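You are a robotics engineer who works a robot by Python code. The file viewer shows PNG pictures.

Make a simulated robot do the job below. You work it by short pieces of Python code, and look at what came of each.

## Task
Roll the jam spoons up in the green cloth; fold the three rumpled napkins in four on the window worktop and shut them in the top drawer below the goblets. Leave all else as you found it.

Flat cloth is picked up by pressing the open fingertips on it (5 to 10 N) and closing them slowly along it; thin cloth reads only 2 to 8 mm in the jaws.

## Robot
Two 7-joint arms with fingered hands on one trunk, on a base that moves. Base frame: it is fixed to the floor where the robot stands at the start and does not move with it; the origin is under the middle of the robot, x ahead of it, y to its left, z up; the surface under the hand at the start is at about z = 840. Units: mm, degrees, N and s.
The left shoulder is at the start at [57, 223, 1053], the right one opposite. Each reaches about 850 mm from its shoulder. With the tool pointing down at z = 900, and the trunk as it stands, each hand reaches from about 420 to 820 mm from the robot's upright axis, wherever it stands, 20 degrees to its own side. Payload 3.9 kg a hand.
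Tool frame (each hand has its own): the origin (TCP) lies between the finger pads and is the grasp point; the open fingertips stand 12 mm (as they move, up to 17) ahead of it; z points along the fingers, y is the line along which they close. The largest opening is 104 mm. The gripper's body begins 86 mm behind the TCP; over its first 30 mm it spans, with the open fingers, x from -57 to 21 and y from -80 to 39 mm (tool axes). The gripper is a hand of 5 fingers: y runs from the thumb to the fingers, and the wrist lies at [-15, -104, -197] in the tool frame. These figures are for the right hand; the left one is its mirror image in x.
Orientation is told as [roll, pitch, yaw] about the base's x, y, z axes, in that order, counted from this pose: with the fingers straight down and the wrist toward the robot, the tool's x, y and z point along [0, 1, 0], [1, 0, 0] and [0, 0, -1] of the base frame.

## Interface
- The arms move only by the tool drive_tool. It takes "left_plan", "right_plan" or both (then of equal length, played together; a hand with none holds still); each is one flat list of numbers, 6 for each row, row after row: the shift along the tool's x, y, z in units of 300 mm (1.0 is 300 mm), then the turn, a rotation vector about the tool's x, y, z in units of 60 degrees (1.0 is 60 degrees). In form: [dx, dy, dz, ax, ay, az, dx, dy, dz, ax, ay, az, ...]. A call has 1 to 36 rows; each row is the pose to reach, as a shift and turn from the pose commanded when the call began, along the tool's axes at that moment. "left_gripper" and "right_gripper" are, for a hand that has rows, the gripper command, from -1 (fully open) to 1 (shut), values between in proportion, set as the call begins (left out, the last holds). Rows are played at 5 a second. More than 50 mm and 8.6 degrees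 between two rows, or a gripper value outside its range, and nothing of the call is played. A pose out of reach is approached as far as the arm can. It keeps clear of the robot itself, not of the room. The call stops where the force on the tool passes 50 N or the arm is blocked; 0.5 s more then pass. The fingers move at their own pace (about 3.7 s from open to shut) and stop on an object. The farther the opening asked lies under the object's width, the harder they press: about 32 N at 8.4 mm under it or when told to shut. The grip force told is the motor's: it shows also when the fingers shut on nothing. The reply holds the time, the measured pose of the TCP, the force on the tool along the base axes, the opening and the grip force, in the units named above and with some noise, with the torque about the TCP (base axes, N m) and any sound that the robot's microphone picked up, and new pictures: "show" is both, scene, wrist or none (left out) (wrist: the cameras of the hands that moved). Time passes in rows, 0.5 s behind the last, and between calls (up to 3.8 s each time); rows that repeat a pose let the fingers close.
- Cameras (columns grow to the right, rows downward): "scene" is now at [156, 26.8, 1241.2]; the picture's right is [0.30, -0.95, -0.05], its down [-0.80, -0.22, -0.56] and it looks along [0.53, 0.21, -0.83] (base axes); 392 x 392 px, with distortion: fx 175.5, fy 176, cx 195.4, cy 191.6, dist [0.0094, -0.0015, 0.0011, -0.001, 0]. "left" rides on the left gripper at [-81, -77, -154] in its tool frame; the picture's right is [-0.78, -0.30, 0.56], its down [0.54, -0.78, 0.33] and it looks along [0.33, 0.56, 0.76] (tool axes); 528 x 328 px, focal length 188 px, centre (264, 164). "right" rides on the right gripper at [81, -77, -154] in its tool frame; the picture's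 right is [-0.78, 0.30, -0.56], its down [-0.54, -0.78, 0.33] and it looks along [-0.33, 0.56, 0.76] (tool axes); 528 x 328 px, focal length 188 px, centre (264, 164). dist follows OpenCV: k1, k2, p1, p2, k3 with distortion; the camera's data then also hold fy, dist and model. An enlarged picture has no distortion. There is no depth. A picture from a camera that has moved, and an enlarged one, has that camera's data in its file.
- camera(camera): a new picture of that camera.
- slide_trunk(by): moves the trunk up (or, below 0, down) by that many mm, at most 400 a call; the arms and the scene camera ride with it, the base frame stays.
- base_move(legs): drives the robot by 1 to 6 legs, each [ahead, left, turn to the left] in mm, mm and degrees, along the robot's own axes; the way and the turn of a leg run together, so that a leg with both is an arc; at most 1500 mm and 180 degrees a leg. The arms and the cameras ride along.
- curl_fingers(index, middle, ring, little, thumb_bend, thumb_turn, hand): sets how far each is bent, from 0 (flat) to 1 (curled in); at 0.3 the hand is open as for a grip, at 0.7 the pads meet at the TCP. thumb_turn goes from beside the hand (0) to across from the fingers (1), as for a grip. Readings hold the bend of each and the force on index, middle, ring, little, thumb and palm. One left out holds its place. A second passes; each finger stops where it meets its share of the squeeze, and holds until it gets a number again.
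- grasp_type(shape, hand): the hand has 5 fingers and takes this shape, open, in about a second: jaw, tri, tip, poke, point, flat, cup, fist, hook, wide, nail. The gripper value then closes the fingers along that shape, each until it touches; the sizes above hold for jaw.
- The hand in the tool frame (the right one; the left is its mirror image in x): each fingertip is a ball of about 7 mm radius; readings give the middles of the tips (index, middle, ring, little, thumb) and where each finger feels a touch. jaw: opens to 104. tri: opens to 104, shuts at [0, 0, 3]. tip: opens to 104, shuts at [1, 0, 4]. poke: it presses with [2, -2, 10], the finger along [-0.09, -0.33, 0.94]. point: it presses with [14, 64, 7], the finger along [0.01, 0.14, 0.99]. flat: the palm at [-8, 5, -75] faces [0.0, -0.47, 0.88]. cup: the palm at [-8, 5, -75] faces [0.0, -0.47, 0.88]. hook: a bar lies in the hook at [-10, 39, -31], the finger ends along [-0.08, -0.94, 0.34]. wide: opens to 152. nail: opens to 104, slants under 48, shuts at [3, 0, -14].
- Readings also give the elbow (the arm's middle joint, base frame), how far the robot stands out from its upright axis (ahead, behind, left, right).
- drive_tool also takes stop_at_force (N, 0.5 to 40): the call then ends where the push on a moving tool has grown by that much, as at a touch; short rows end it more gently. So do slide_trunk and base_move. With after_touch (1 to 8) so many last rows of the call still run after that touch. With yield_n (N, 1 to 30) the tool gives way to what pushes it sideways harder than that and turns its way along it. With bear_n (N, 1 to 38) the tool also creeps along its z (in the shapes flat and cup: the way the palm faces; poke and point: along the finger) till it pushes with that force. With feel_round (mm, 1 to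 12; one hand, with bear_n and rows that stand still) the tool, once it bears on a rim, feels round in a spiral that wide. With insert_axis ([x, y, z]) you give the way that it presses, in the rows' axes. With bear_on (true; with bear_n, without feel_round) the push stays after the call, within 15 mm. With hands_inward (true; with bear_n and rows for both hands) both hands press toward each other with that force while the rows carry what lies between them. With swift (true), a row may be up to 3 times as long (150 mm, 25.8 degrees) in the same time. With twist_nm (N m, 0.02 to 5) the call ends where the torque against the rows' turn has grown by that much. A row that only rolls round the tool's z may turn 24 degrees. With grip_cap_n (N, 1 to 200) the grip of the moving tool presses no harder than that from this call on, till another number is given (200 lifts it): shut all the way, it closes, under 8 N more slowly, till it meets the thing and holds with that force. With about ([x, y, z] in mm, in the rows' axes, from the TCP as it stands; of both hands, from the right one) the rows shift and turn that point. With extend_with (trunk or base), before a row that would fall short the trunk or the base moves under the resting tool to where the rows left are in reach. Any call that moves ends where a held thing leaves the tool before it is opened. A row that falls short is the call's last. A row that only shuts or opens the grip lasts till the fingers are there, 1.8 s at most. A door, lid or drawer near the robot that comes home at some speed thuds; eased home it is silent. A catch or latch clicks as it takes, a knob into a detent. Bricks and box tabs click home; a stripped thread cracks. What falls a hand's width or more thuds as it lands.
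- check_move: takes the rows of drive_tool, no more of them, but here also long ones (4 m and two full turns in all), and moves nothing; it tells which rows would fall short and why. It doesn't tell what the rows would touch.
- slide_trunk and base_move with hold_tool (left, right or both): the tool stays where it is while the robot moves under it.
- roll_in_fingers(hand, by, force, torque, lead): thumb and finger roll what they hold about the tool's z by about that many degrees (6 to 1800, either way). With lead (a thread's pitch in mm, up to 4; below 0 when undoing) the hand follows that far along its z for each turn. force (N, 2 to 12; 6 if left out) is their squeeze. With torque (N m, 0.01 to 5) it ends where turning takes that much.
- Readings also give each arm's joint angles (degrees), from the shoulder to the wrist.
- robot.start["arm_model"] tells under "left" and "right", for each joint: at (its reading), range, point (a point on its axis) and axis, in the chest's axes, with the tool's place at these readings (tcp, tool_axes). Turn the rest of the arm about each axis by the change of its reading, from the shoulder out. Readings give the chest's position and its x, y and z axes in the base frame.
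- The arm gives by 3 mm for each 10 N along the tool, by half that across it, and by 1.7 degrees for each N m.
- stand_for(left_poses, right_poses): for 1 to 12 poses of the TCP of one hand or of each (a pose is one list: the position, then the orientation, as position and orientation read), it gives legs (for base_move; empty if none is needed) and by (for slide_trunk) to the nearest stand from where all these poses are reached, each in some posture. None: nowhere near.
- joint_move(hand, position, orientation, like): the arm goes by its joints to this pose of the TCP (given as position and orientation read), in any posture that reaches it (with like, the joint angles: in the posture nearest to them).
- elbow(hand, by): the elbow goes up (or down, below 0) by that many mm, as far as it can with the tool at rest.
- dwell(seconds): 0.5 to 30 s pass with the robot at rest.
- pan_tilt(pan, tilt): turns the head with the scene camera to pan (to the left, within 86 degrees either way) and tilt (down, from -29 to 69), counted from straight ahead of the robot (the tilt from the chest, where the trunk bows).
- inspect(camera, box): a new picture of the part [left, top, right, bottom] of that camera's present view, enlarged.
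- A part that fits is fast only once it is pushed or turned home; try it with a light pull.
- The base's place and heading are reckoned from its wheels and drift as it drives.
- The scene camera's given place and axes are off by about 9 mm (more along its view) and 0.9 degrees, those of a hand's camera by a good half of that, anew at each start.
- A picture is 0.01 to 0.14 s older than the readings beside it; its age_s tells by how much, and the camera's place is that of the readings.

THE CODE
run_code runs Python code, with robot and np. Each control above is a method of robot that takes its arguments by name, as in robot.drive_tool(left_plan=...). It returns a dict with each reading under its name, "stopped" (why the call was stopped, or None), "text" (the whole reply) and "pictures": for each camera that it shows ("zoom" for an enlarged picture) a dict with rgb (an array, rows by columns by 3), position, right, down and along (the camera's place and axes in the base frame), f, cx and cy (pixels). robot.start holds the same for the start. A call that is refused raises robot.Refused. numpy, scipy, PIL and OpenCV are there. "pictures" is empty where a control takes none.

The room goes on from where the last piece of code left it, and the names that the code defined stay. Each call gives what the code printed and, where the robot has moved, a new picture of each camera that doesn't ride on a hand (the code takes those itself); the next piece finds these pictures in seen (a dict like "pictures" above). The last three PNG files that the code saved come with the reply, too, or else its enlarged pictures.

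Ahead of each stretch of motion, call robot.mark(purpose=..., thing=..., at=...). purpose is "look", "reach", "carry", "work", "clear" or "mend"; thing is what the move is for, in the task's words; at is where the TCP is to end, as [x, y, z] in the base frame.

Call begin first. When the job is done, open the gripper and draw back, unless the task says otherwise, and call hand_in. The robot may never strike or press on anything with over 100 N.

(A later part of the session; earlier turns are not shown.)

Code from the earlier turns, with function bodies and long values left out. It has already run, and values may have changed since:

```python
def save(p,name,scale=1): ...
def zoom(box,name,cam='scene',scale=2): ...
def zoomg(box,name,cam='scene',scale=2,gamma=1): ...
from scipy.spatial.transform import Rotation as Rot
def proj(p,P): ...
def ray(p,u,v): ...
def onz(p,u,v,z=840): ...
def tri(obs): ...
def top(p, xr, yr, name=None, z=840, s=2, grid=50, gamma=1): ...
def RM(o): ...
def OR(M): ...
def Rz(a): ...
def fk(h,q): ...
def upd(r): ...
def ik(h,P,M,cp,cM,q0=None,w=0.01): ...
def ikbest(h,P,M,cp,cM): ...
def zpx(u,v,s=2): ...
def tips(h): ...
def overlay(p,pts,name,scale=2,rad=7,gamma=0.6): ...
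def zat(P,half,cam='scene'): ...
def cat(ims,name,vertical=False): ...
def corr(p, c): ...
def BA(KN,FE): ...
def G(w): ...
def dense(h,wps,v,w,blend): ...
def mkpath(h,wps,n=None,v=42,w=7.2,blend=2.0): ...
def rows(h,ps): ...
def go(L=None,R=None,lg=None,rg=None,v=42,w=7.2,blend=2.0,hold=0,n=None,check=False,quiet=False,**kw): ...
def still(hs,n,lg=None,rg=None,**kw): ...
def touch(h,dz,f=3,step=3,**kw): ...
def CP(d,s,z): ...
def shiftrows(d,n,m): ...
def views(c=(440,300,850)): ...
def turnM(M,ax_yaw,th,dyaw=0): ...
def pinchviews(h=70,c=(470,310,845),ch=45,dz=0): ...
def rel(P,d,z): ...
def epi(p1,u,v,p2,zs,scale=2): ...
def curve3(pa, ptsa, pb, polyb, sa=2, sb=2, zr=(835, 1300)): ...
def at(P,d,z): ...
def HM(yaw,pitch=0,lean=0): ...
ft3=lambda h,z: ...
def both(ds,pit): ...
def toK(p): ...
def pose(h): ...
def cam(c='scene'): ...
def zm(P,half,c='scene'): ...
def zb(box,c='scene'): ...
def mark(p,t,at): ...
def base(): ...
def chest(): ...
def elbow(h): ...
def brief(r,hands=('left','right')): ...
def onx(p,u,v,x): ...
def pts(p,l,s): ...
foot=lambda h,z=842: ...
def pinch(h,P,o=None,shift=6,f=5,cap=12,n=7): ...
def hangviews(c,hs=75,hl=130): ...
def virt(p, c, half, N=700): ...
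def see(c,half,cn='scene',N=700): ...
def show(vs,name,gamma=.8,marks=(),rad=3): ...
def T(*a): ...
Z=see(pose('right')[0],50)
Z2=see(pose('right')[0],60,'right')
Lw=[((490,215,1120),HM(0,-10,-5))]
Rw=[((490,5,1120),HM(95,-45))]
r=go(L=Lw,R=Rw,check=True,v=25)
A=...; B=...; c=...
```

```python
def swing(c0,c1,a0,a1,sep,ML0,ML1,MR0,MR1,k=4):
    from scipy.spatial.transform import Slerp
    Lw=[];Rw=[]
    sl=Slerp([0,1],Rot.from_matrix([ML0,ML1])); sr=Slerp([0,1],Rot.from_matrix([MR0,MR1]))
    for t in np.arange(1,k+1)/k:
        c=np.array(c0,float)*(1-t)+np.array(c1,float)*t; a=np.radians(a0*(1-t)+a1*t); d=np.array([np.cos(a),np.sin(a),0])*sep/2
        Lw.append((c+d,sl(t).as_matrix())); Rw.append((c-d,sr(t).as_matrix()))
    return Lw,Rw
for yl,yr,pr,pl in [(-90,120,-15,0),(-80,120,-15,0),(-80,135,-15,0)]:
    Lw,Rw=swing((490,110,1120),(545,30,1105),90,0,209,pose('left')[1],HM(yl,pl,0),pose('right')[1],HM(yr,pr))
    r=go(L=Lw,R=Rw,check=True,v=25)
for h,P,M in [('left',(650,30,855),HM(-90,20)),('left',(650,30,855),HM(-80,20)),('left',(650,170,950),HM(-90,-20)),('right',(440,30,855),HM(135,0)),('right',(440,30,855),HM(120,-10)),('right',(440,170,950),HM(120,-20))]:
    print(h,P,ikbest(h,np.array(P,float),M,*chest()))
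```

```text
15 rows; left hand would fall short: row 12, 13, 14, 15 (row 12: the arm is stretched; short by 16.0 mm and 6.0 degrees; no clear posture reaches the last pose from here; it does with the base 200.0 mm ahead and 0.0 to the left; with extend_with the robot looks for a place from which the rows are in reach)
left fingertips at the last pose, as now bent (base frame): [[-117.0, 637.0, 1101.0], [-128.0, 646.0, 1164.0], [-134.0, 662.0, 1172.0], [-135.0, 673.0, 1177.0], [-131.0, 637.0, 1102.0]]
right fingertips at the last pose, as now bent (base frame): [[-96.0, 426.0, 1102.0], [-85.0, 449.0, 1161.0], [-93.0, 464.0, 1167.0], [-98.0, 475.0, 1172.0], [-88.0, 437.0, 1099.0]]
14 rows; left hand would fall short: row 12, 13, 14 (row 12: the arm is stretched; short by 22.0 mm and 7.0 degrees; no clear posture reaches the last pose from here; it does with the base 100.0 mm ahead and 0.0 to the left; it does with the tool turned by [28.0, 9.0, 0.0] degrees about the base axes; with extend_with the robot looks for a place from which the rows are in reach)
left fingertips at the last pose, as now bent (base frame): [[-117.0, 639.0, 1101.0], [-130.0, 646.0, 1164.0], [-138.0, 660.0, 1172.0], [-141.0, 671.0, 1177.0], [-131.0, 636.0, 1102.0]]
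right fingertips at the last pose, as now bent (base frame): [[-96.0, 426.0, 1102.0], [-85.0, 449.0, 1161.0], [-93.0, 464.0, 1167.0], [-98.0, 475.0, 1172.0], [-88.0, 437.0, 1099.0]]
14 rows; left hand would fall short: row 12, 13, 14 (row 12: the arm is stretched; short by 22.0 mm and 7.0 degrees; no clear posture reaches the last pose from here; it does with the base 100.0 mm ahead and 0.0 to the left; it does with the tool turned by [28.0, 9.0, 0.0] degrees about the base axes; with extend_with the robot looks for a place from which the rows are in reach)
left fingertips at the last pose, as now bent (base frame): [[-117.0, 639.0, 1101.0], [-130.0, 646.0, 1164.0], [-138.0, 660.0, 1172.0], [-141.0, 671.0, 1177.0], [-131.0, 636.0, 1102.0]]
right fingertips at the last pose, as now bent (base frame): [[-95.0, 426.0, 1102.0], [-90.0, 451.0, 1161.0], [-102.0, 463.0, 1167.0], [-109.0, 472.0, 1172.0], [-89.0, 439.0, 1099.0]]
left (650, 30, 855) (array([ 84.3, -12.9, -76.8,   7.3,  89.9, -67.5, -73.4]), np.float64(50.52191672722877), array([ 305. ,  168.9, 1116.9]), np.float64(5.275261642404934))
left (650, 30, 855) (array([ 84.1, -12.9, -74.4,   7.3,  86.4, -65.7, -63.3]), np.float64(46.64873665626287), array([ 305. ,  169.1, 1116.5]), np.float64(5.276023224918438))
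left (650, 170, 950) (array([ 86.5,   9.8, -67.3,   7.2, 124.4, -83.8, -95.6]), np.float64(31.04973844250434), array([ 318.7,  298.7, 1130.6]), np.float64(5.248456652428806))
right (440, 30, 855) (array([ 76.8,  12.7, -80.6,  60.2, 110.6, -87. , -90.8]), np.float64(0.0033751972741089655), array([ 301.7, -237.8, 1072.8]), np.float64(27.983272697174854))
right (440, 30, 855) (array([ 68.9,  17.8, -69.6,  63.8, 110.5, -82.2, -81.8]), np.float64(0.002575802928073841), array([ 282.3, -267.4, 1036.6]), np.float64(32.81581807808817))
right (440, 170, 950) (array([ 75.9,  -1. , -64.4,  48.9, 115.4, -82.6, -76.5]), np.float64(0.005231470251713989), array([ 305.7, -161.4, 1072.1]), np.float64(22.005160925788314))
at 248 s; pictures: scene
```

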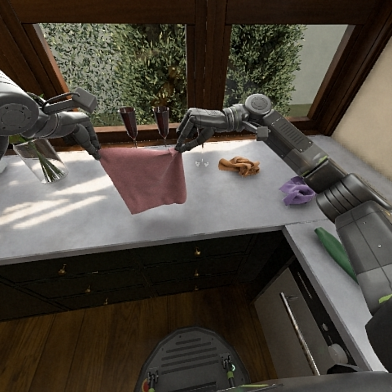

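```python
a=12; u=np.array([np.cos(np.radians(a)),np.sin(np.radians(a)),0]); nn=np.array([-u[1],u[0],0]); Z=np.array([0,0,1.])
C0=np.array([560,95,0.]); sep=209
def LR(n,z,ML,MR): c=C0+n*nn+z*Z; return (c+u*sep/2,ML),(c-u*sep/2,MR)
ML=HM(-78,0,14); MR=HM(135,-15)
Lw,Rw=swing((490,110,1120),C0-30*nn+1105*Z,90,a,sep,pose('left')[1],ML,pose('right')[1],MR)
r=go(L=Lw,R=Rw,check=True,v=25)
L2=list(Lw);R2=list(Rw)
for n_,z_,pl,pr in [(20,1060,-5,-15),(135,950,-15,-15),(80,935,0,-10),(35,895,12,-5),(10,856,20,0)]:
    l,r_=LR(n_,z_,HM(-78,pl,14),HM(135,pr)); L2.append(l); R2.append(r_)
r=go(L=L2,R=R2,check=True,v=35)
print([np.round(x[0]) for x in L2],[np.round(x[0]) for x in R2])
```

```text
13 rows; left hand would fall short: row 12, 13 (row 12: the arm is stretched; short by 3.0 mm and 1.0 degrees; no clear posture reaches the last pose from here; it does with the base 100.0 mm ahead and 0.0 to the left; it does with the tool turned by [28.0, 10.0, 0.0] degrees about the base axes; with extend_with the robot looks for a place from which the rows are in reach)
left fingertips at the last pose, as now bent (base frame): [[-177.0, 650.0, 1101.0], [-185.0, 642.0, 1164.0], [-192.0, 654.0, 1176.0], [-196.0, 664.0, 1184.0], [-191.0, 647.0, 1102.0]]
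right fingertips at the last pose, as now bent (base frame): [[-112.0, 447.0, 1102.0], [-108.0, 472.0, 1161.0], [-119.0, 484.0, 1167.0], [-127.0, 494.0, 1172.0], [-107.0, 460.0, 1099.0]]
25 rows; left hand would fall short: row 24, 25 (row 24: the arm is stretched; short by 12.0 mm and 2.0 degrees; the last pose is in reach with the trunk moved by -50.0 mm; with extend_with the robot looks for a place from which the rows are in reach)
left fingertips at the last pose, as now bent (base frame): [[-218.0, 637.0, 849.0], [-204.0, 637.0, 913.0], [-208.0, 650.0, 925.0], [-209.0, 660.0, 932.0], [-230.0, 634.0, 855.0]]
right fingertips at the last pose, as now bent (base frame): [[-149.0, 434.0, 852.0], [-153.0, 446.0, 914.0], [-166.0, 456.0, 921.0], [-174.0, 465.0, 926.0], [-143.0, 447.0, 853.0]]
[array([ 544.,  197., 1116.]), array([ 594.,  169., 1112.]), array([ 636.,  131., 1109.]), array([ 668.,   87., 1105.]), array([ 658.,  136., 1060.]), array([634., 249., 950.]), array([646., 195., 935.]), array([655., 151., 895.]), array([660., 127., 856.])] [array([ 474.,    0., 1116.]), array([ 462.,    7., 1112.]), array([ 458.,   22., 1109.]), array([ 464.,   44., 1105.]), array([ 454.,   93., 1060.]), array([430., 205., 950.]), array([441., 152., 935.]), array([451., 108., 895.]), array([456.,  83., 856.])]
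at 248 s; pictures: scene
```

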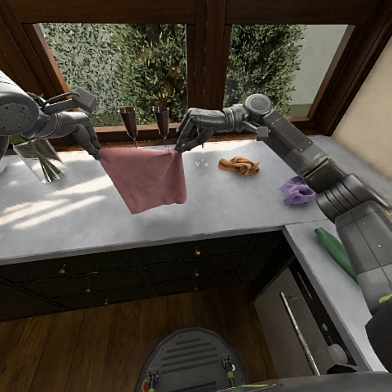

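```python
a=8; u=np.array([np.cos(np.radians(a)),np.sin(np.radians(a)),0]); nn=np.array([-u[1],u[0],0])
C0=np.array([548,110,0.])
ML=HM(-80,0,16)
Lw,Rw=swing((490,110,1120),C0-30*nn+1105*Z,90,a,sep,pose('left')[1],ML,pose('right')[1],MR)
L2=list(Lw);R2=list(Rw)
for n_,z_,pl,pr in [(20,1060,-5,-15),(135,950,-15,-15),(80,935,0,-10),(35,895,10,-5),(10,856,15,0)]:
    l,r_=LR(n_,z_,HM(-80,pl,16),HM(135,pr)); L2.append(l); R2.append(r_)
r=go(L=L2,R=R2,check=True,v=35)
if 'every row' in r['text']:
    mark('work','red napkin',Lw[-1][0])
    go(L=Lw,R=Rw,v=25,hold=2)
    c=C0-30*nn+990*Z
    A=see(c,190); B=see(c,190,'left'); show([A,B],'a.png')
    Lc=cam('right'); overlay(Lc,[],'b.png',2,gamma=.8)
```

```text
25 rows; every row is in reach
left fingertips at the last pose, as now bent (base frame): [[-224.0, 626.0, 850.0], [-215.0, 621.0, 914.0], [-219.0, 634.0, 926.0], [-220.0, 644.0, 934.0], [-237.0, 623.0, 855.0]]
right fingertips at the last pose, as now bent (base frame): [[-169.0, 418.0, 851.0], [-174.0, 430.0, 914.0], [-186.0, 441.0, 921.0], [-194.0, 449.0, 926.0], [-163.0, 431.0, 852.0]]
t 251.9 stopped: None
  left [ 655.5   96.1 1106.1] [ 16.4   0.2 -79.9] F [-0.2 -0.2  0. ] w 0.0 gf 11.7 gap 14.0 elbow [ 319.  267. 1197.]
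  right [ 448.9   65.4 1104.2] [  0.1 -14.8 135.2] F [ 0.3 -0.1  0.2] w 0.0 gf 11.8 gap 15.0 elbow [ 316. -185. 1187.]
at 252 s; pictures: scene, a.png, b.png
```

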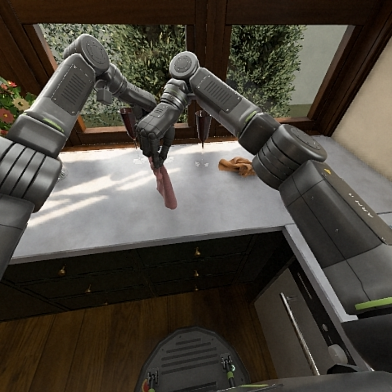

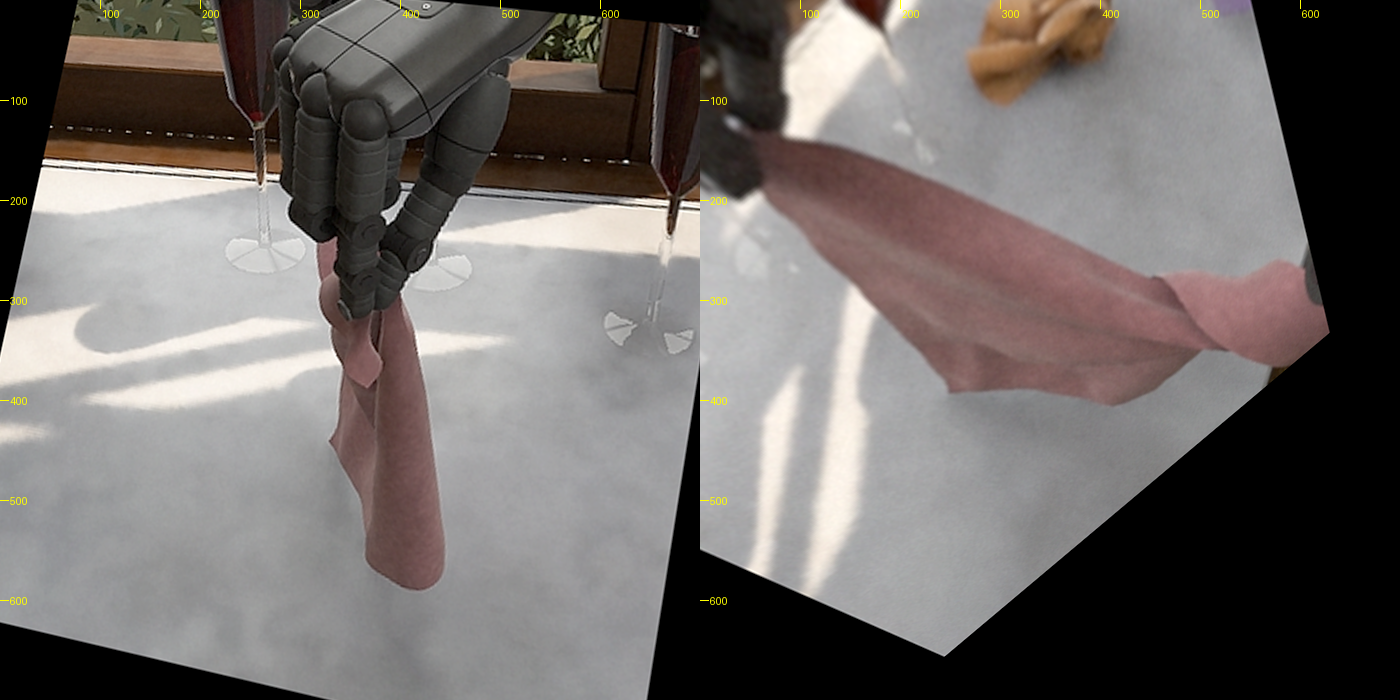

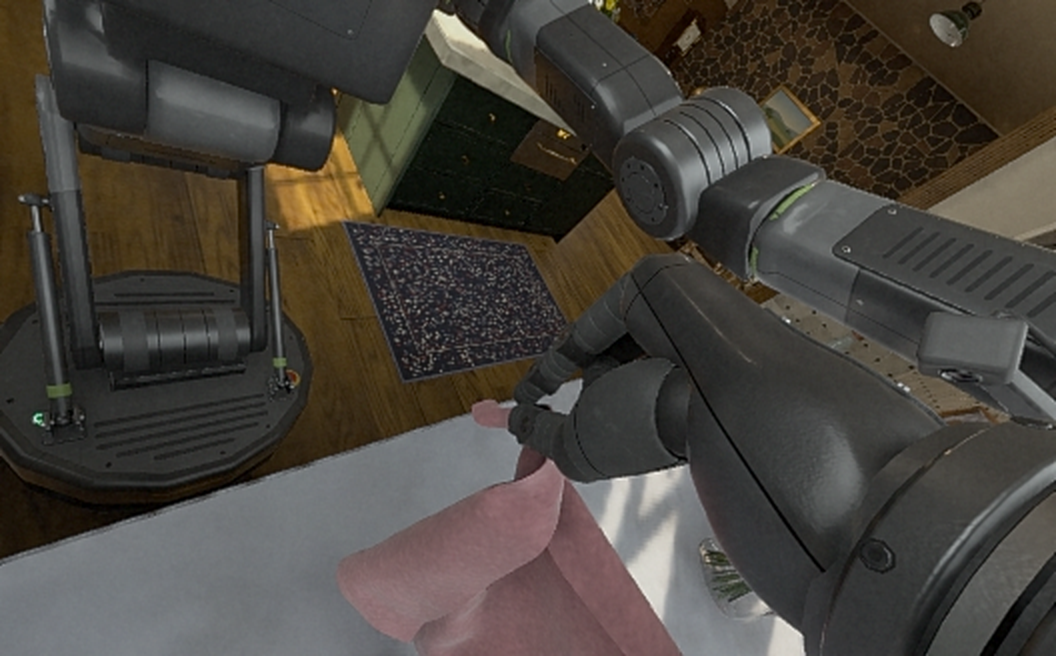

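```python
for ML in [HM(-45,-20,-25),HM(-50,-25,-15),HM(-40,-30,-30)]:
    Lw=[((540,150,1215),ML)]; Rw=[((440,60,1060),HM(70,-25,25)),((500,85,1025),HM(10,0,60))]
    r=go(L=Lw,R=Rw,check=True,v=25)
    n=max(mkpath('left',Lw,None,25,7.2,2.0),mkpath('right',Rw,None,25,7.2,2.0))
    pl=mkpath('left',Lw,n,25,7.2,2.0); pr=mkpath('right',Rw,n,25,7.2,2.0)
print([round(float(np.linalg.norm(a_[0]-b_[0]))) for a_,b_ in zip(pl,pr)])
```

```text
20 rows; every row is in reach
left fingertips at the last pose, as now bent (base frame): [[-219.0, 517.0, 1214.0], [-265.0, 518.0, 1260.0], [-281.0, 526.0, 1259.0], [-291.0, 534.0, 1259.0], [-229.0, 508.0, 1209.0]]
right fingertips at the last pose, as now bent (base frame): [[-163.0, 484.0, 1025.0], [-103.0, 496.0, 1047.0], [-90.0, 500.0, 1037.0], [-79.0, 501.0, 1029.0], [-156.0, 471.0, 1023.0]]
20 rows; every row is in reach
left fingertips at the last pose, as now bent (base frame): [[-219.0, 517.0, 1214.0], [-261.0, 510.0, 1263.0], [-277.0, 519.0, 1265.0], [-287.0, 527.0, 1266.0], [-229.0, 509.0, 1209.0]]
right fingertips at the last pose, as now bent (base frame): [[-163.0, 484.0, 1025.0], [-103.0, 496.0, 1047.0], [-90.0, 500.0, 1037.0], [-79.0, 501.0, 1029.0], [-156.0, 471.0, 1023.0]]
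20 rows; every row is in reach
left fingertips at the last pose, as now bent (base frame): [[-219.0, 518.0, 1216.0], [-272.0, 511.0, 1253.0], [-288.0, 519.0, 1251.0], [-298.0, 526.0, 1249.0], [-227.0, 509.0, 1209.0]]
right fingertips at the last pose, as now bent (base frame): [[-163.0, 484.0, 1025.0], [-103.0, 496.0, 1047.0], [-90.0, 500.0, 1037.0], [-79.0, 501.0, 1029.0], [-156.0, 471.0, 1023.0]]
[208, 207, 204, 201, 198, 196, 195, 196, 196, 195, 192, 189, 187, 187, 189, 192, 197, 201, 204, 205]
at 252 s; pictures: scene
```

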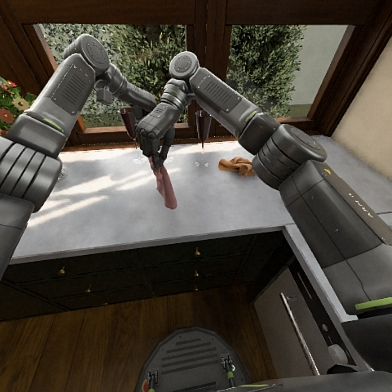

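```python
mark('mend','red napkin twisted corner',(500,85,1025))
Lw=[((540,150,1215),HM(-45,-25,-25))]; Rw=[((450,55,1075),HM(70,-25,25)),((505,90,1020),HM(10,0,60))]
go(L=Lw,R=Rw,v=25)
mark('mend','red napkin twisted corner',(480,10,1010))
r=go(R=[((505,90,1020),None)],n=4,rg=G(34))
r=go(R=[((490,10,1010),HM(10,0,65))],v=20,hold=3)
c=(540,130,1040)
A=see(c,190); B=see(c,190,'right'); show([A,B],'a.png')
Lc=cam('left'); overlay(Lc,[],'b.png',2,gamma=.8)
```

```text
t 256.6 stopped: None
  left [ 539.6  150.4 1215. ] [-25.3 -24.9 -45.1] F [ 0.5 -0.9 -0.3] w 0.0 gf 11.9 gap 14.0 elbow [ 285.  406. 1115.]
  right [ 504.2   90.4 1019.9] [59.9  0.3 10. ] F [-0.2 -0.2  0.2] w 0.0 gf 4.1 gap 10.4 elbow [ 273. -330. 1234.]
t 258.4 stopped: None
  right [ 504.3   89.8 1019.8] [59.8  0.2 10. ] F [-0.1 -0.2  0.2] w 35.4 gf 0.1 gap 48.6 elbow [ 273. -331. 1233.]
t 260.8 stopped: None
  right [ 490.5    9.1 1010. ] [65.3 -0.2  9.8] F [-0.1  0.1  0.5] w 35.4 gf 0.1 gap 48.6 elbow [ 218. -415. 1124.]
at 261 s; pictures: scene, a.png, b.png
```

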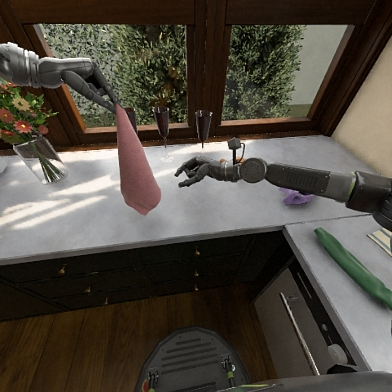

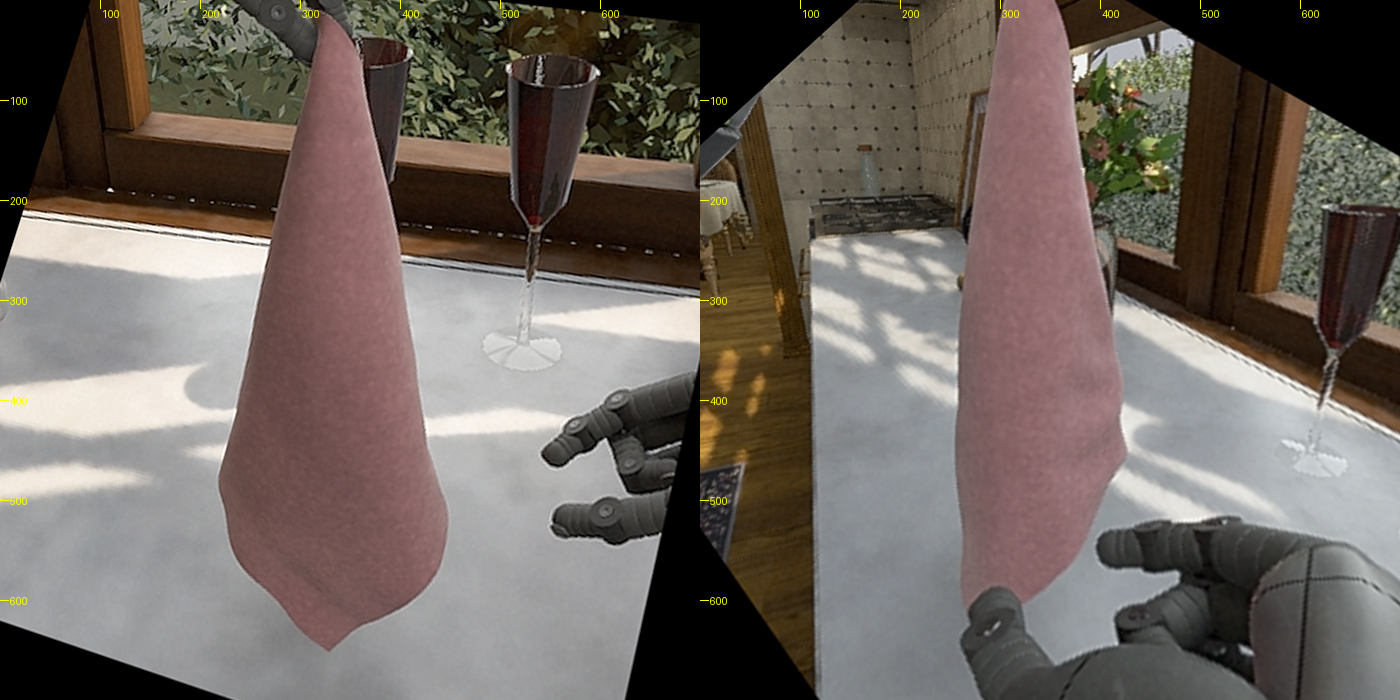

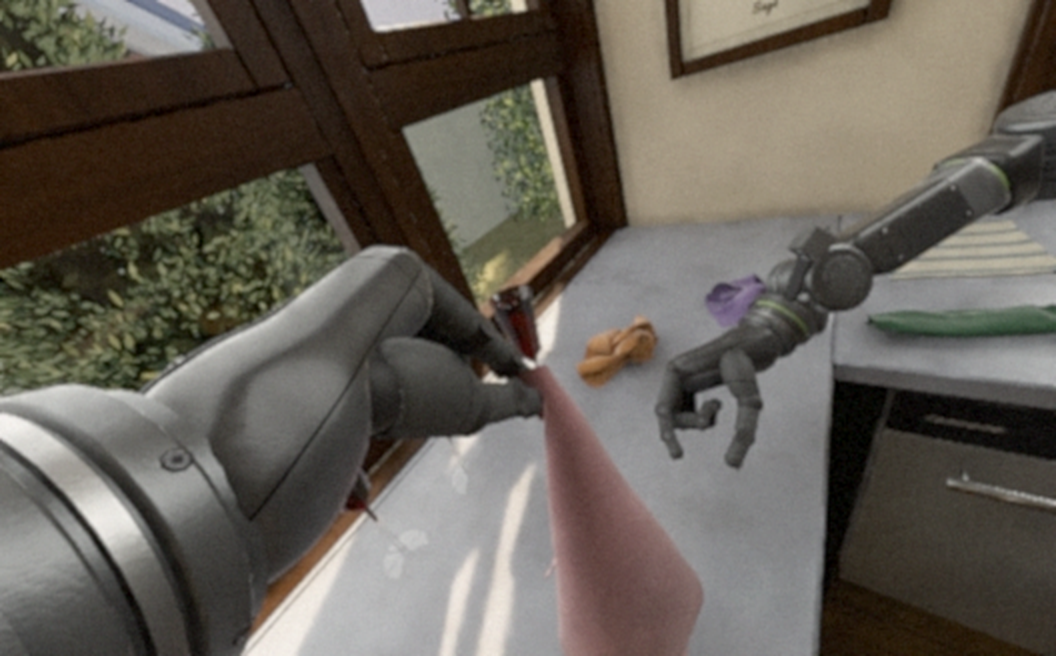

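```python
c=(560,120,1000)
A=see(c,110); B=see(c,110,'right'); C=see(c,110,'left'); show([A,B],'a.png'); show([C],'b.png')
print(A['position'],B['position'],C['position'])
```

```text
[  72.9   22.9 1373. ] [ 433.5 -105.6 1147.1] [ 426.5  246.6 1338. ]
at 262 s; pictures: a.png, b.png
```

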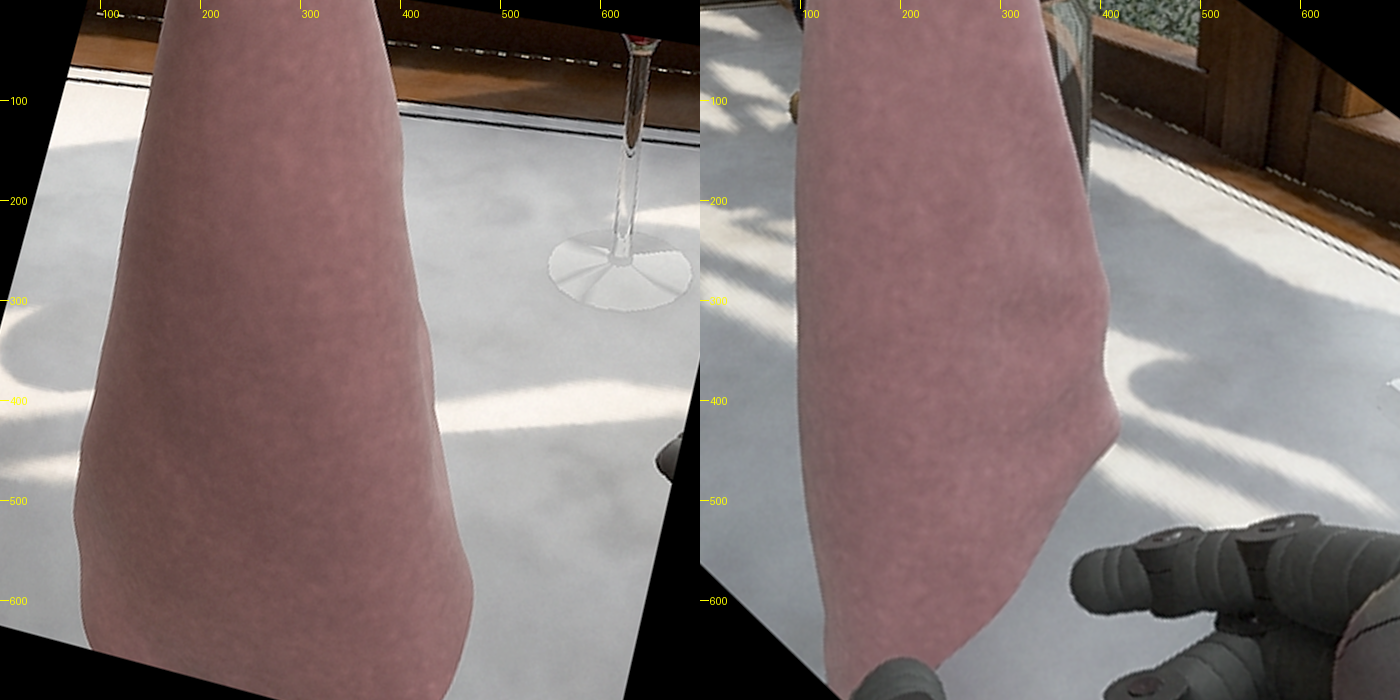

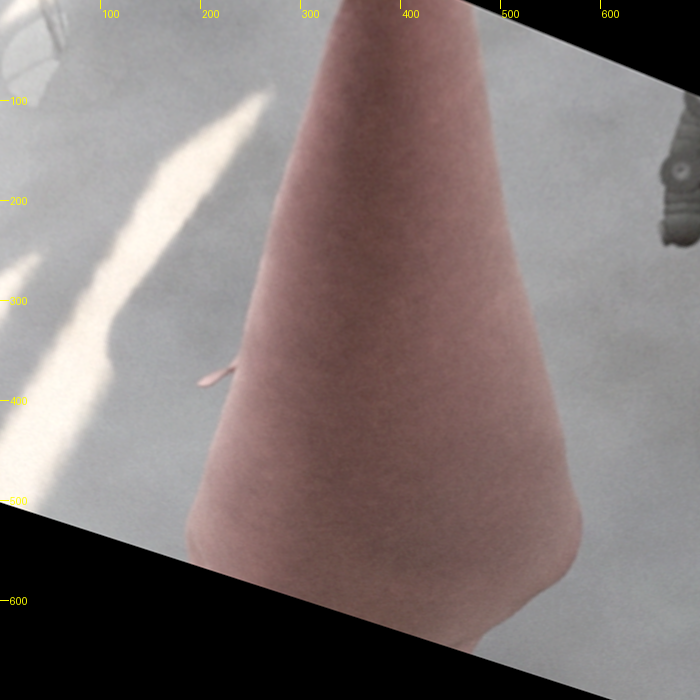

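```python
PL=pose('left')[0]
def onsphere(v,uu,vv,c,R):
    d=ray(v,uu,vv); d=d/np.linalg.norm(d); o=v['position']-c; b=o@d; q=b*b-(o@o-R*R)
    if q<0: return None
    return [v['position']+d*(-b+s*np.sqrt(q)) for s in (1,-1)]
for R_ in (225,235,245): print(R_,onsphere(C,198,383,PL,R_)[0],onsphere(C,238,362,PL,R_)[0],onsphere(B,418,435,PL,R_))
for y in (30,45,60,75,90):
    for p,l in [(0,-25),(-20,-25),(0,0),(-20,0),(15,-40)]:
        q=ikbest('left',np.array([520,120,1215.]),HM(y,p,l),*chest()); print('L',y,p,l,round(q[1],1),q[2].round(),round(q[3]))
for y in (-40,-55,-70,-85):
    for p,l in [(0,60),(0,40)]:
        q=ikbest('right',np.array([490,140,995.]),HM(y,p,l),*chest()); print('R',y,p,l,round(q[1],1),q[2].round(),round(q[3]))
```

```text
225 [586.1 160.9 994.8] [583.5 146.6 994. ] [array([ 546.5,   60.1, 1008.3]), array([ 491. ,  -21.3, 1076.5])]
235 [590.5 158.5 985.4] [587.7 143.9 984.7] [array([560.7,  80.8, 990.9]), array([ 476.8,  -42.1, 1093.9])]
245 [594.8 156.2 976.1] [591.9 141.2 975.5] [array([571.5,  96.8, 977.6]), array([ 465.9,  -58. , 1107.3])]
L 30 0 -25 0.0 [ 250.  411. 1302.] 29
L 30 -20 -25 0.0 [ 262.  412. 1276.] 23
L 30 0 0 0.0 [ 249.  323. 1357.] 20
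L 30 -20 0 0.0 [ 242.  325. 1365.] 20
L 30 15 -40 0.0 [ 257.  440. 1242.] 32
L 45 0 -25 0.0 [ 245.  382. 1334.] 24
L 45 -20 -25 0.0 [ 253.  367. 1332.] 17
L 45 0 0 0.0 [ 248.  290. 1366.] 14
L 45 -20 0 0.0 [ 239.  274. 1378.] 14
L 45 15 -40 0.0 [ 260.  426. 1262.] 25
L 60 0 -25 0.0 [ 239.  343. 1362.] 20
L 60 -20 -25 0.0 [ 237.  308. 1376.] 15
L 60 0 0 0.0 [ 250.  255. 1365.] 8
L 60 -20 0 0.0 [ 242.  226. 1372.] 6
L 60 15 -40 0.0 [ 245.  404. 1317.] 25
L 75 0 -25 0.0 [ 236.  299. 1378.] 15
L 75 -20 -25 0.0 [ 233.  252. 1384.] 10
L 75 0 0 0.0 [ 253.  217. 1356.] 2
L 75 -20 0 0.0 [ 239.  168. 1356.] 2
L 75 15 -40 0.0 [ 241.  367. 1349.] 14
L 90 0 -25 0.0 [ 237.  254. 1380.] 9
L 90 -20 -25 0.0 [ 239.  202. 1370.] 2
L 90 0 0 6.0 [ 241.  170. 1354.] 2
L 90 -20 0 24.6 [ 232.  148. 1353.] 2
L 90 15 -40 0.0 [ 251.  328. 1354.] 2
R -40 0 60 0.0 [ 211. -171.  918.] 23
R -40 0 40 0.0 [ 306. -195. 1073.] 17
R -55 0 60 0.0 [ 195. -113.  914.] 13
R -55 0 40 0.0 [ 313. -156. 1111.] 8
R -70 0 60 0.0 [189. -65. 927.] 5
R -70 0 40 0.0 [ 310. -111. 1157.] 4
R -85 0 60 14.0 [208. -51. 954.] 2
R -85 0 40 17.9 [ 294.  -60. 1173.] 2
at 262 s; pictures: none, as the robot has not moved
```

```python
Lw=[((540,105,1215),HM(68,-25,-25))]; Rw=[((425,20,1005),HM(-25,0,62)),((415,75,1005),HM(-50,0,60))]
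r=go(L=Lw,R=Rw,check=True,v=25)
if 'every row' in r['text']:
    mark('reach','red napkin second corner',(415,75,1005))
    go(L=Lw,R=Rw,v=25,hold=3,rg=G(28))
    c=(510,130,1010)
    A=see(c,110); B=see(c,110,'right'); C=see(c,110,'left'); show([A,B],'a.png'); show([C],'b.png')
```

```text
18 rows; every row is in reach
left fingertips at the last pose, as now bent (base frame): [[-191.0, 525.0, 1215.0], [-169.0, 483.0, 1259.0], [-171.0, 464.0, 1258.0], [-174.0, 452.0, 1257.0], [-179.0, 520.0, 1209.0]]
right fingertips at the last pose, as now bent (base frame): [[-122.0, 420.0, 1003.0], [-103.0, 367.0, 1021.0], [-95.0, 354.0, 1011.0], [-87.0, 346.0, 1004.0], [-154.0, 382.0, 1004.0]]
t 268.0 stopped: None
  left [ 541.3  105.6 1215.4] [-24.9 -25.1  67.7] F [-0.4 -0.7 -0.3] w 0.0 gf 11.8 gap 14.0 elbow [ 277.  270. 1324.]
  right [ 414.4   75.3 1005.1] [ 59.7   0.  -49.8] F [-0.4  0.2 -0.5] w 27.0 gf 0.0 gap 42.8 elbow [ 202. -203.  912.]
at 268 s; pictures: scene, a.png, b.png
```

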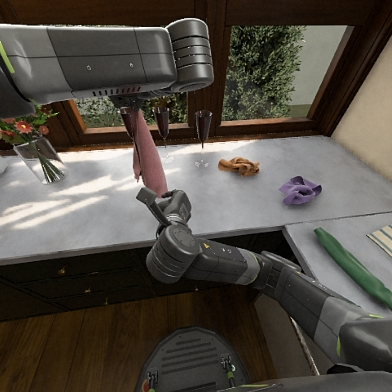

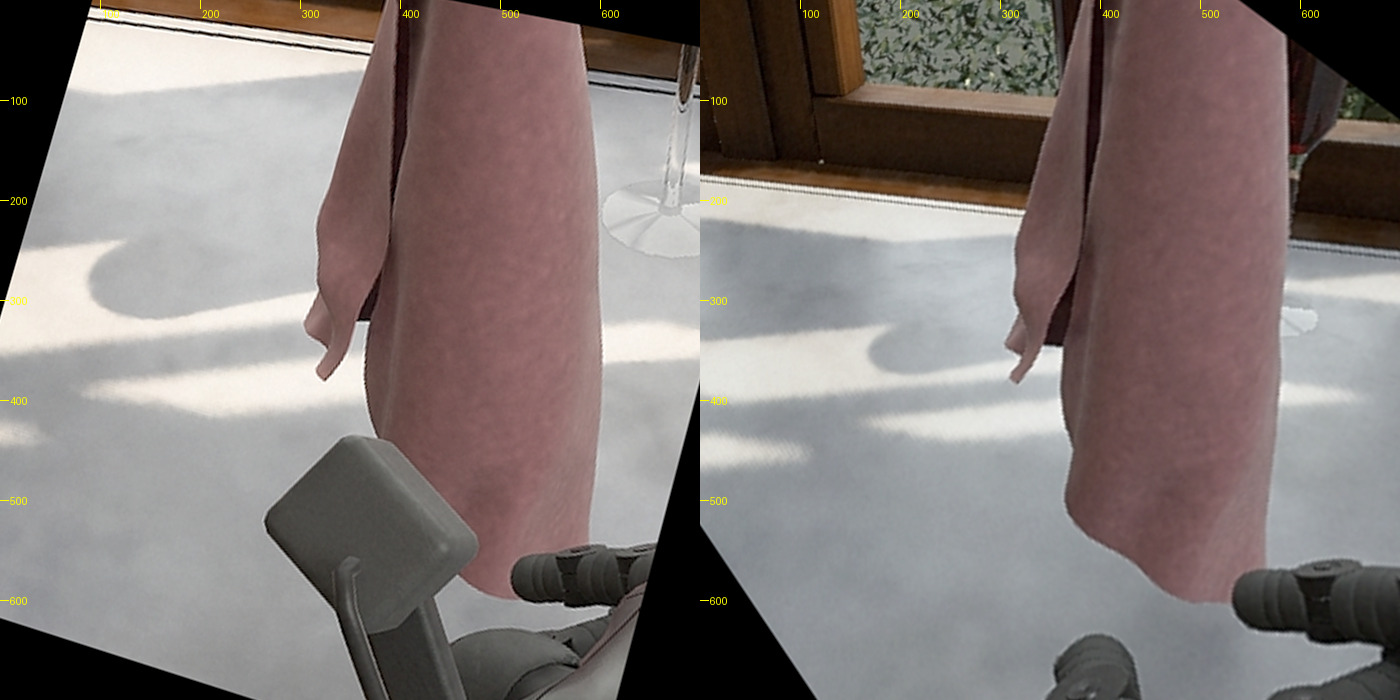

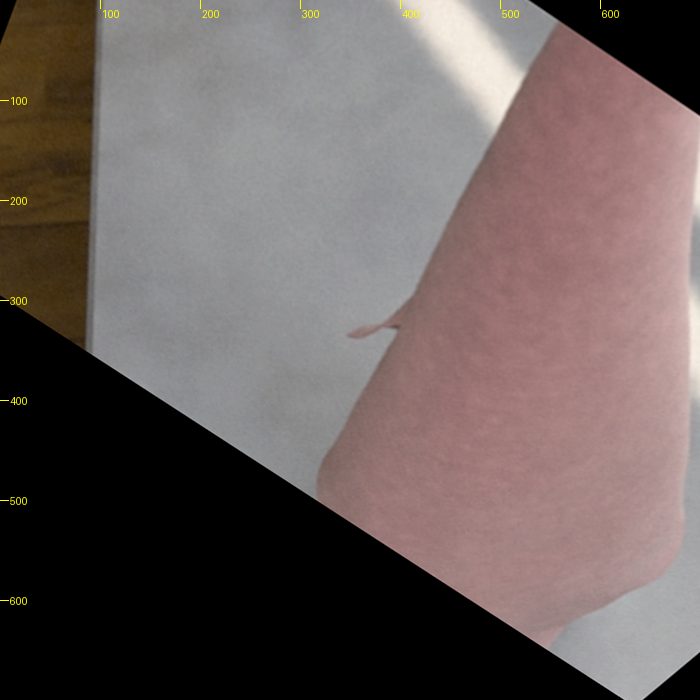

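```python
print(T((A,324,379),(B,317,383),(C,348,334)))
print(T((A,324,379),(C,348,334)),T((B,317,383),(C,348,334)))
print(T((A,305,328),(B,305,346)), T((A,345,345),(B,336,345),(C,383,324)))
cc=T((A,324,379),(B,317,383),(C,348,334))[0]
A2=see(cc,45);B2=see(cc,45,'right');C2=see(cc,45,'left')
show([A2,B2],'a.png');show([C2],'b.png')
print(A2['position'],B2['position'],C2['position'], tips('right').round())
```

```text
(array([510.3, 140.6, 996.1]), array([2.1, 0.9, 2. ]))
(array([510.1, 140. , 997.3]), array([2., 2.])) (array([510.5, 142. , 995.4]), array([1.1, 1.1]))
(array([548.1, 156. , 984.1]), array([1.1, 1.1])) (array([ 521.1,  137.3, 1004.1]), array([3.5, 0.4, 3.6]))
[  71.6   23.  1373.9] [ 296.7   75.4 1151.7] [ 495.9  -37.7 1338.4] [[ 431.   61. 1003.]
 [ 378.   50. 1021.]
 [ 363.   41. 1011.]
 [ 355.   36. 1006.]
 [ 402.   93. 1004.]]
at 270 s; pictures: a.png, b.png
```

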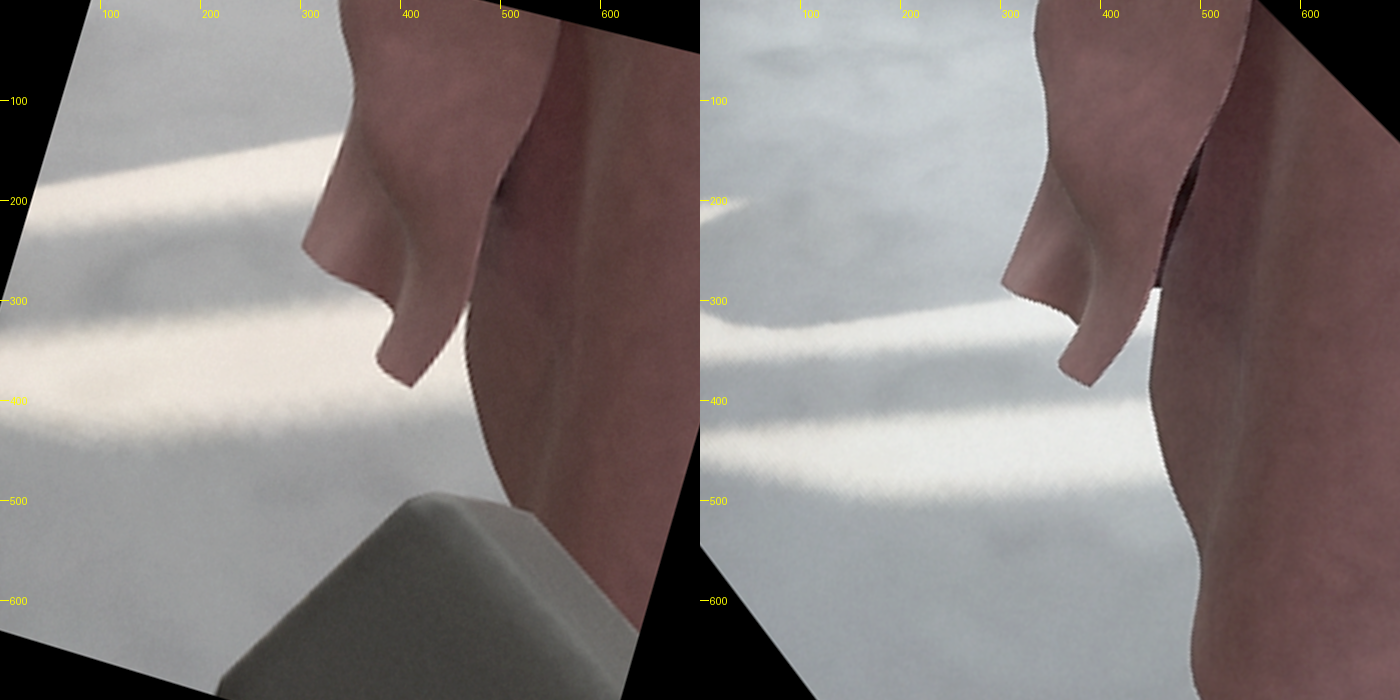

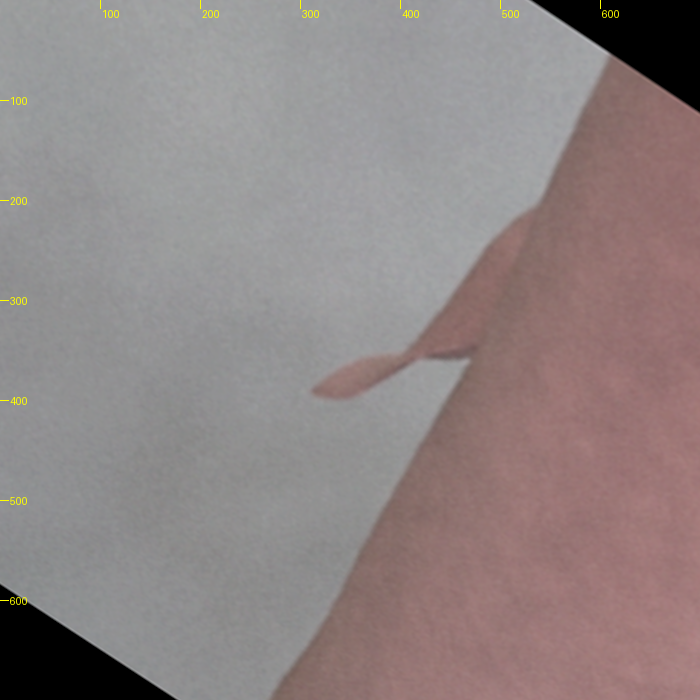

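```python
print(T((A2,412,386),(B2,389,386),(C2,311,392)))
print(T((A2,377,357),(B2,358,365),(C2,340,398)))
print(curve3(C2,[(340,372),(380,357),(410,352),(450,300),(490,245),(535,207)],A2,[(412,386),(445,345),(468,300),(482,240),(500,185),(530,130),(555,60),(563,0)],1,1,(960,1080)))
print(curve3(C2,[(345,398),(380,380),(420,357),(470,356)],A2,[(412,386),(377,360),(385,330),(392,312),(360,288),(325,272),(302,248)],1,1,(940,1030)))
for y in (-60,-66,-72):
    q=ikbest('right',np.array([528,138,1000.]),HM(y,0,60),*chest()); print(y,round(q[1],1),q[2].round(),round(q[3]))
```

```text
(array([504.6, 132.9, 996.6]), array([2. , 1. , 1.6]))
(array([508.8, 136.8, 995.2]), array([1.2, 2.2, 2.3]))
[(array([ 507.6,  120.7, 1028.8]), np.float64(0.4)), (array([ 511.8,  116.8, 1039.3]), np.float64(0.8)), (array([ 515.1,  116.8, 1040.1]), np.float64(0.8)), (array([ 519.4,  117.5, 1050.4]), np.float64(13.8)), (array([ 524.4,  123.8, 1050.8]), np.float64(66.4)), (array([ 530. ,  128.8, 1049.7]), np.float64(104.1))]
[(array([509.2, 134.6, 994.3]), np.float64(1.2)), (array([514. , 137.8, 992.3]), np.float64(0.3)), (array([519.1, 138.4, 996.8]), np.float64(0.4)), (array([526. , 140.9, 991.3]), np.float64(1.3))]
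-60 0.0 [ 231. -116.  949.] 14
-66 0.0 [225. -92. 951.] 10
-72 0.0 [219. -70. 956.] 5
at 270 s; pictures: none, as the robot has not moved
```

```python
mark('reach','red napkin second corner',(521,135,1004))
M=HM(-66,0,62)
go(R=[((468,132,1006),M),((521,135,1004),M)],v=[22,12],blend=1.2,rg=G(19),hold=1)
A2=see(cc+[10,0,10],50);B2=see(cc+[10,0,10],50,'right');C2=see(cc+[10,0,10],50,'left')
mk=list(tips('right')[[0,4]]); print(np.round(mk))
show([A2,B2],'a.png',marks=mk);show([C2],'b.png',marks=mk)
```

```text
t 271.9 stopped: None
  right [ 521.5  135.5 1004.1] [ 62.3   0.2 -66. ] F [-0.3  0.1 -0.3] w 19.4 gf 0.1 gap 32.7 elbow [ 271. -131.  999.]
[[ 531.  122. 1002.]
 [ 517.  152. 1004.]]
at 272 s; pictures: scene, a.png, b.png
```

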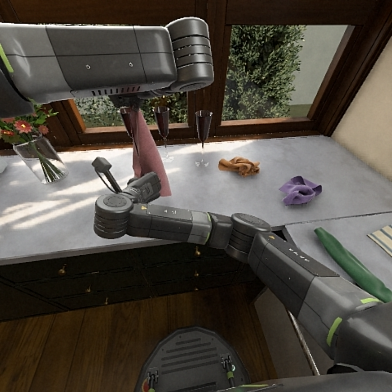

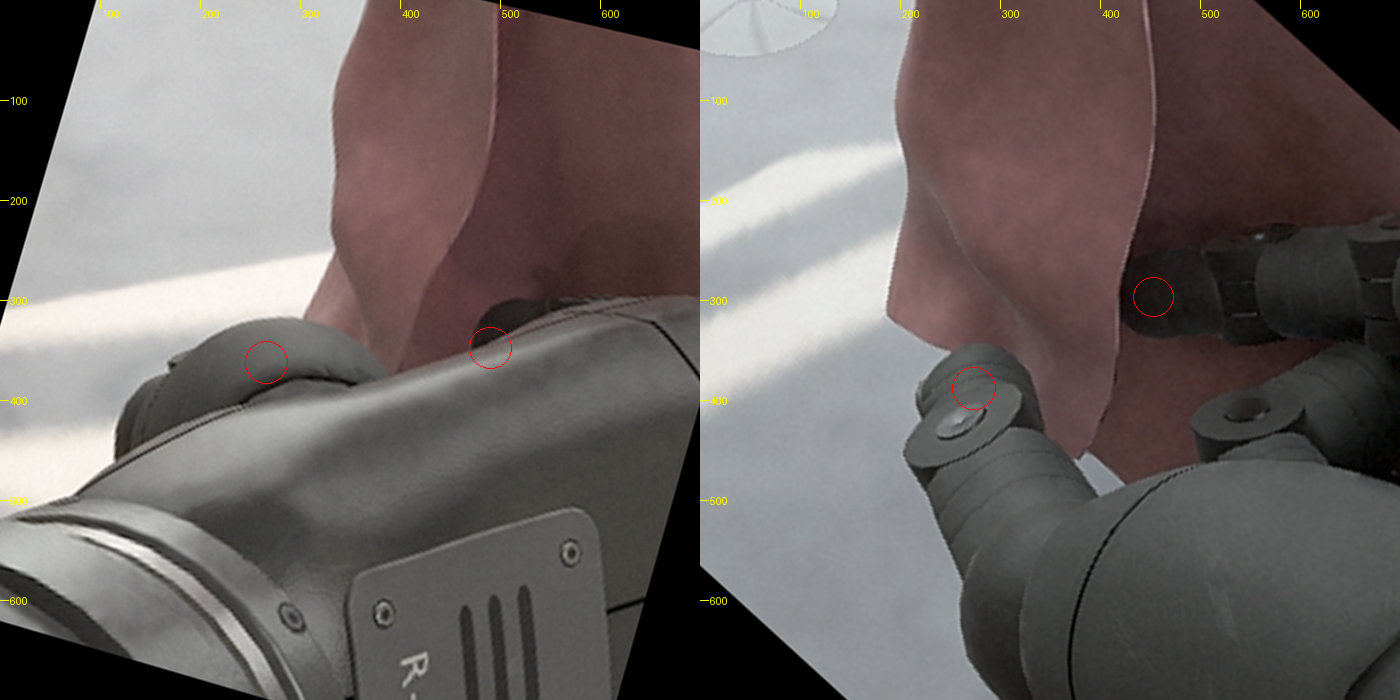

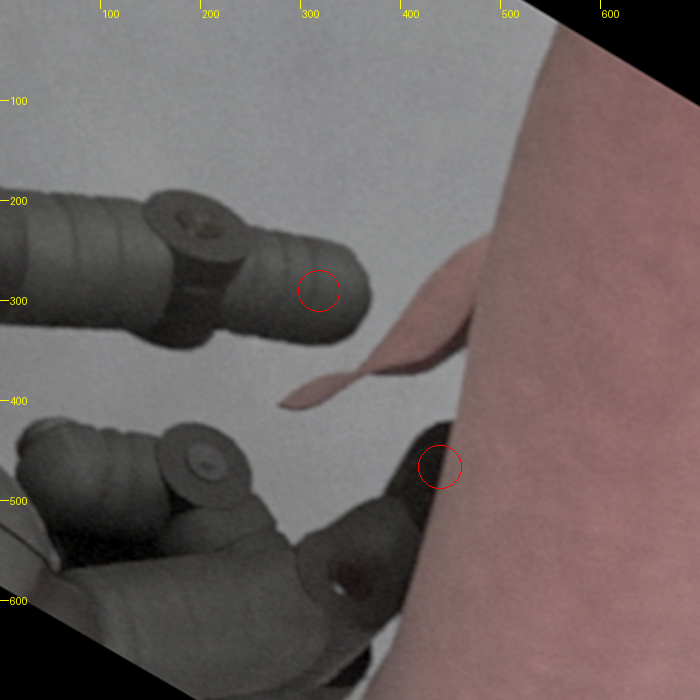

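```python
P,M=pose('right')
go(R=[(P+[4.5,2,-1.5],None)],n=1,hold=3,rg=1,grip_cap_n=12)
B2=see(cc+[10,0,10],50,'right');C2=see(cc+[10,0,10],50,'left')
mk=list(tips('right')[[0,4]]); print(np.round(mk))
show([B2,C2],'a.png',marks=mk)
```

```text
t 275.1 stopped: None
  right [ 525.4  137.5 1002.9] [ 62.3   0.2 -66. ] F [-0.2  0.2 -0.4] w 0.0 gf 0.9 gap 15.8 elbow [ 275. -132. 1006.]
[[ 531.  134. 1003.]
 [ 524.  148. 1001.]]
at 275 s; pictures: scene, a.png
```

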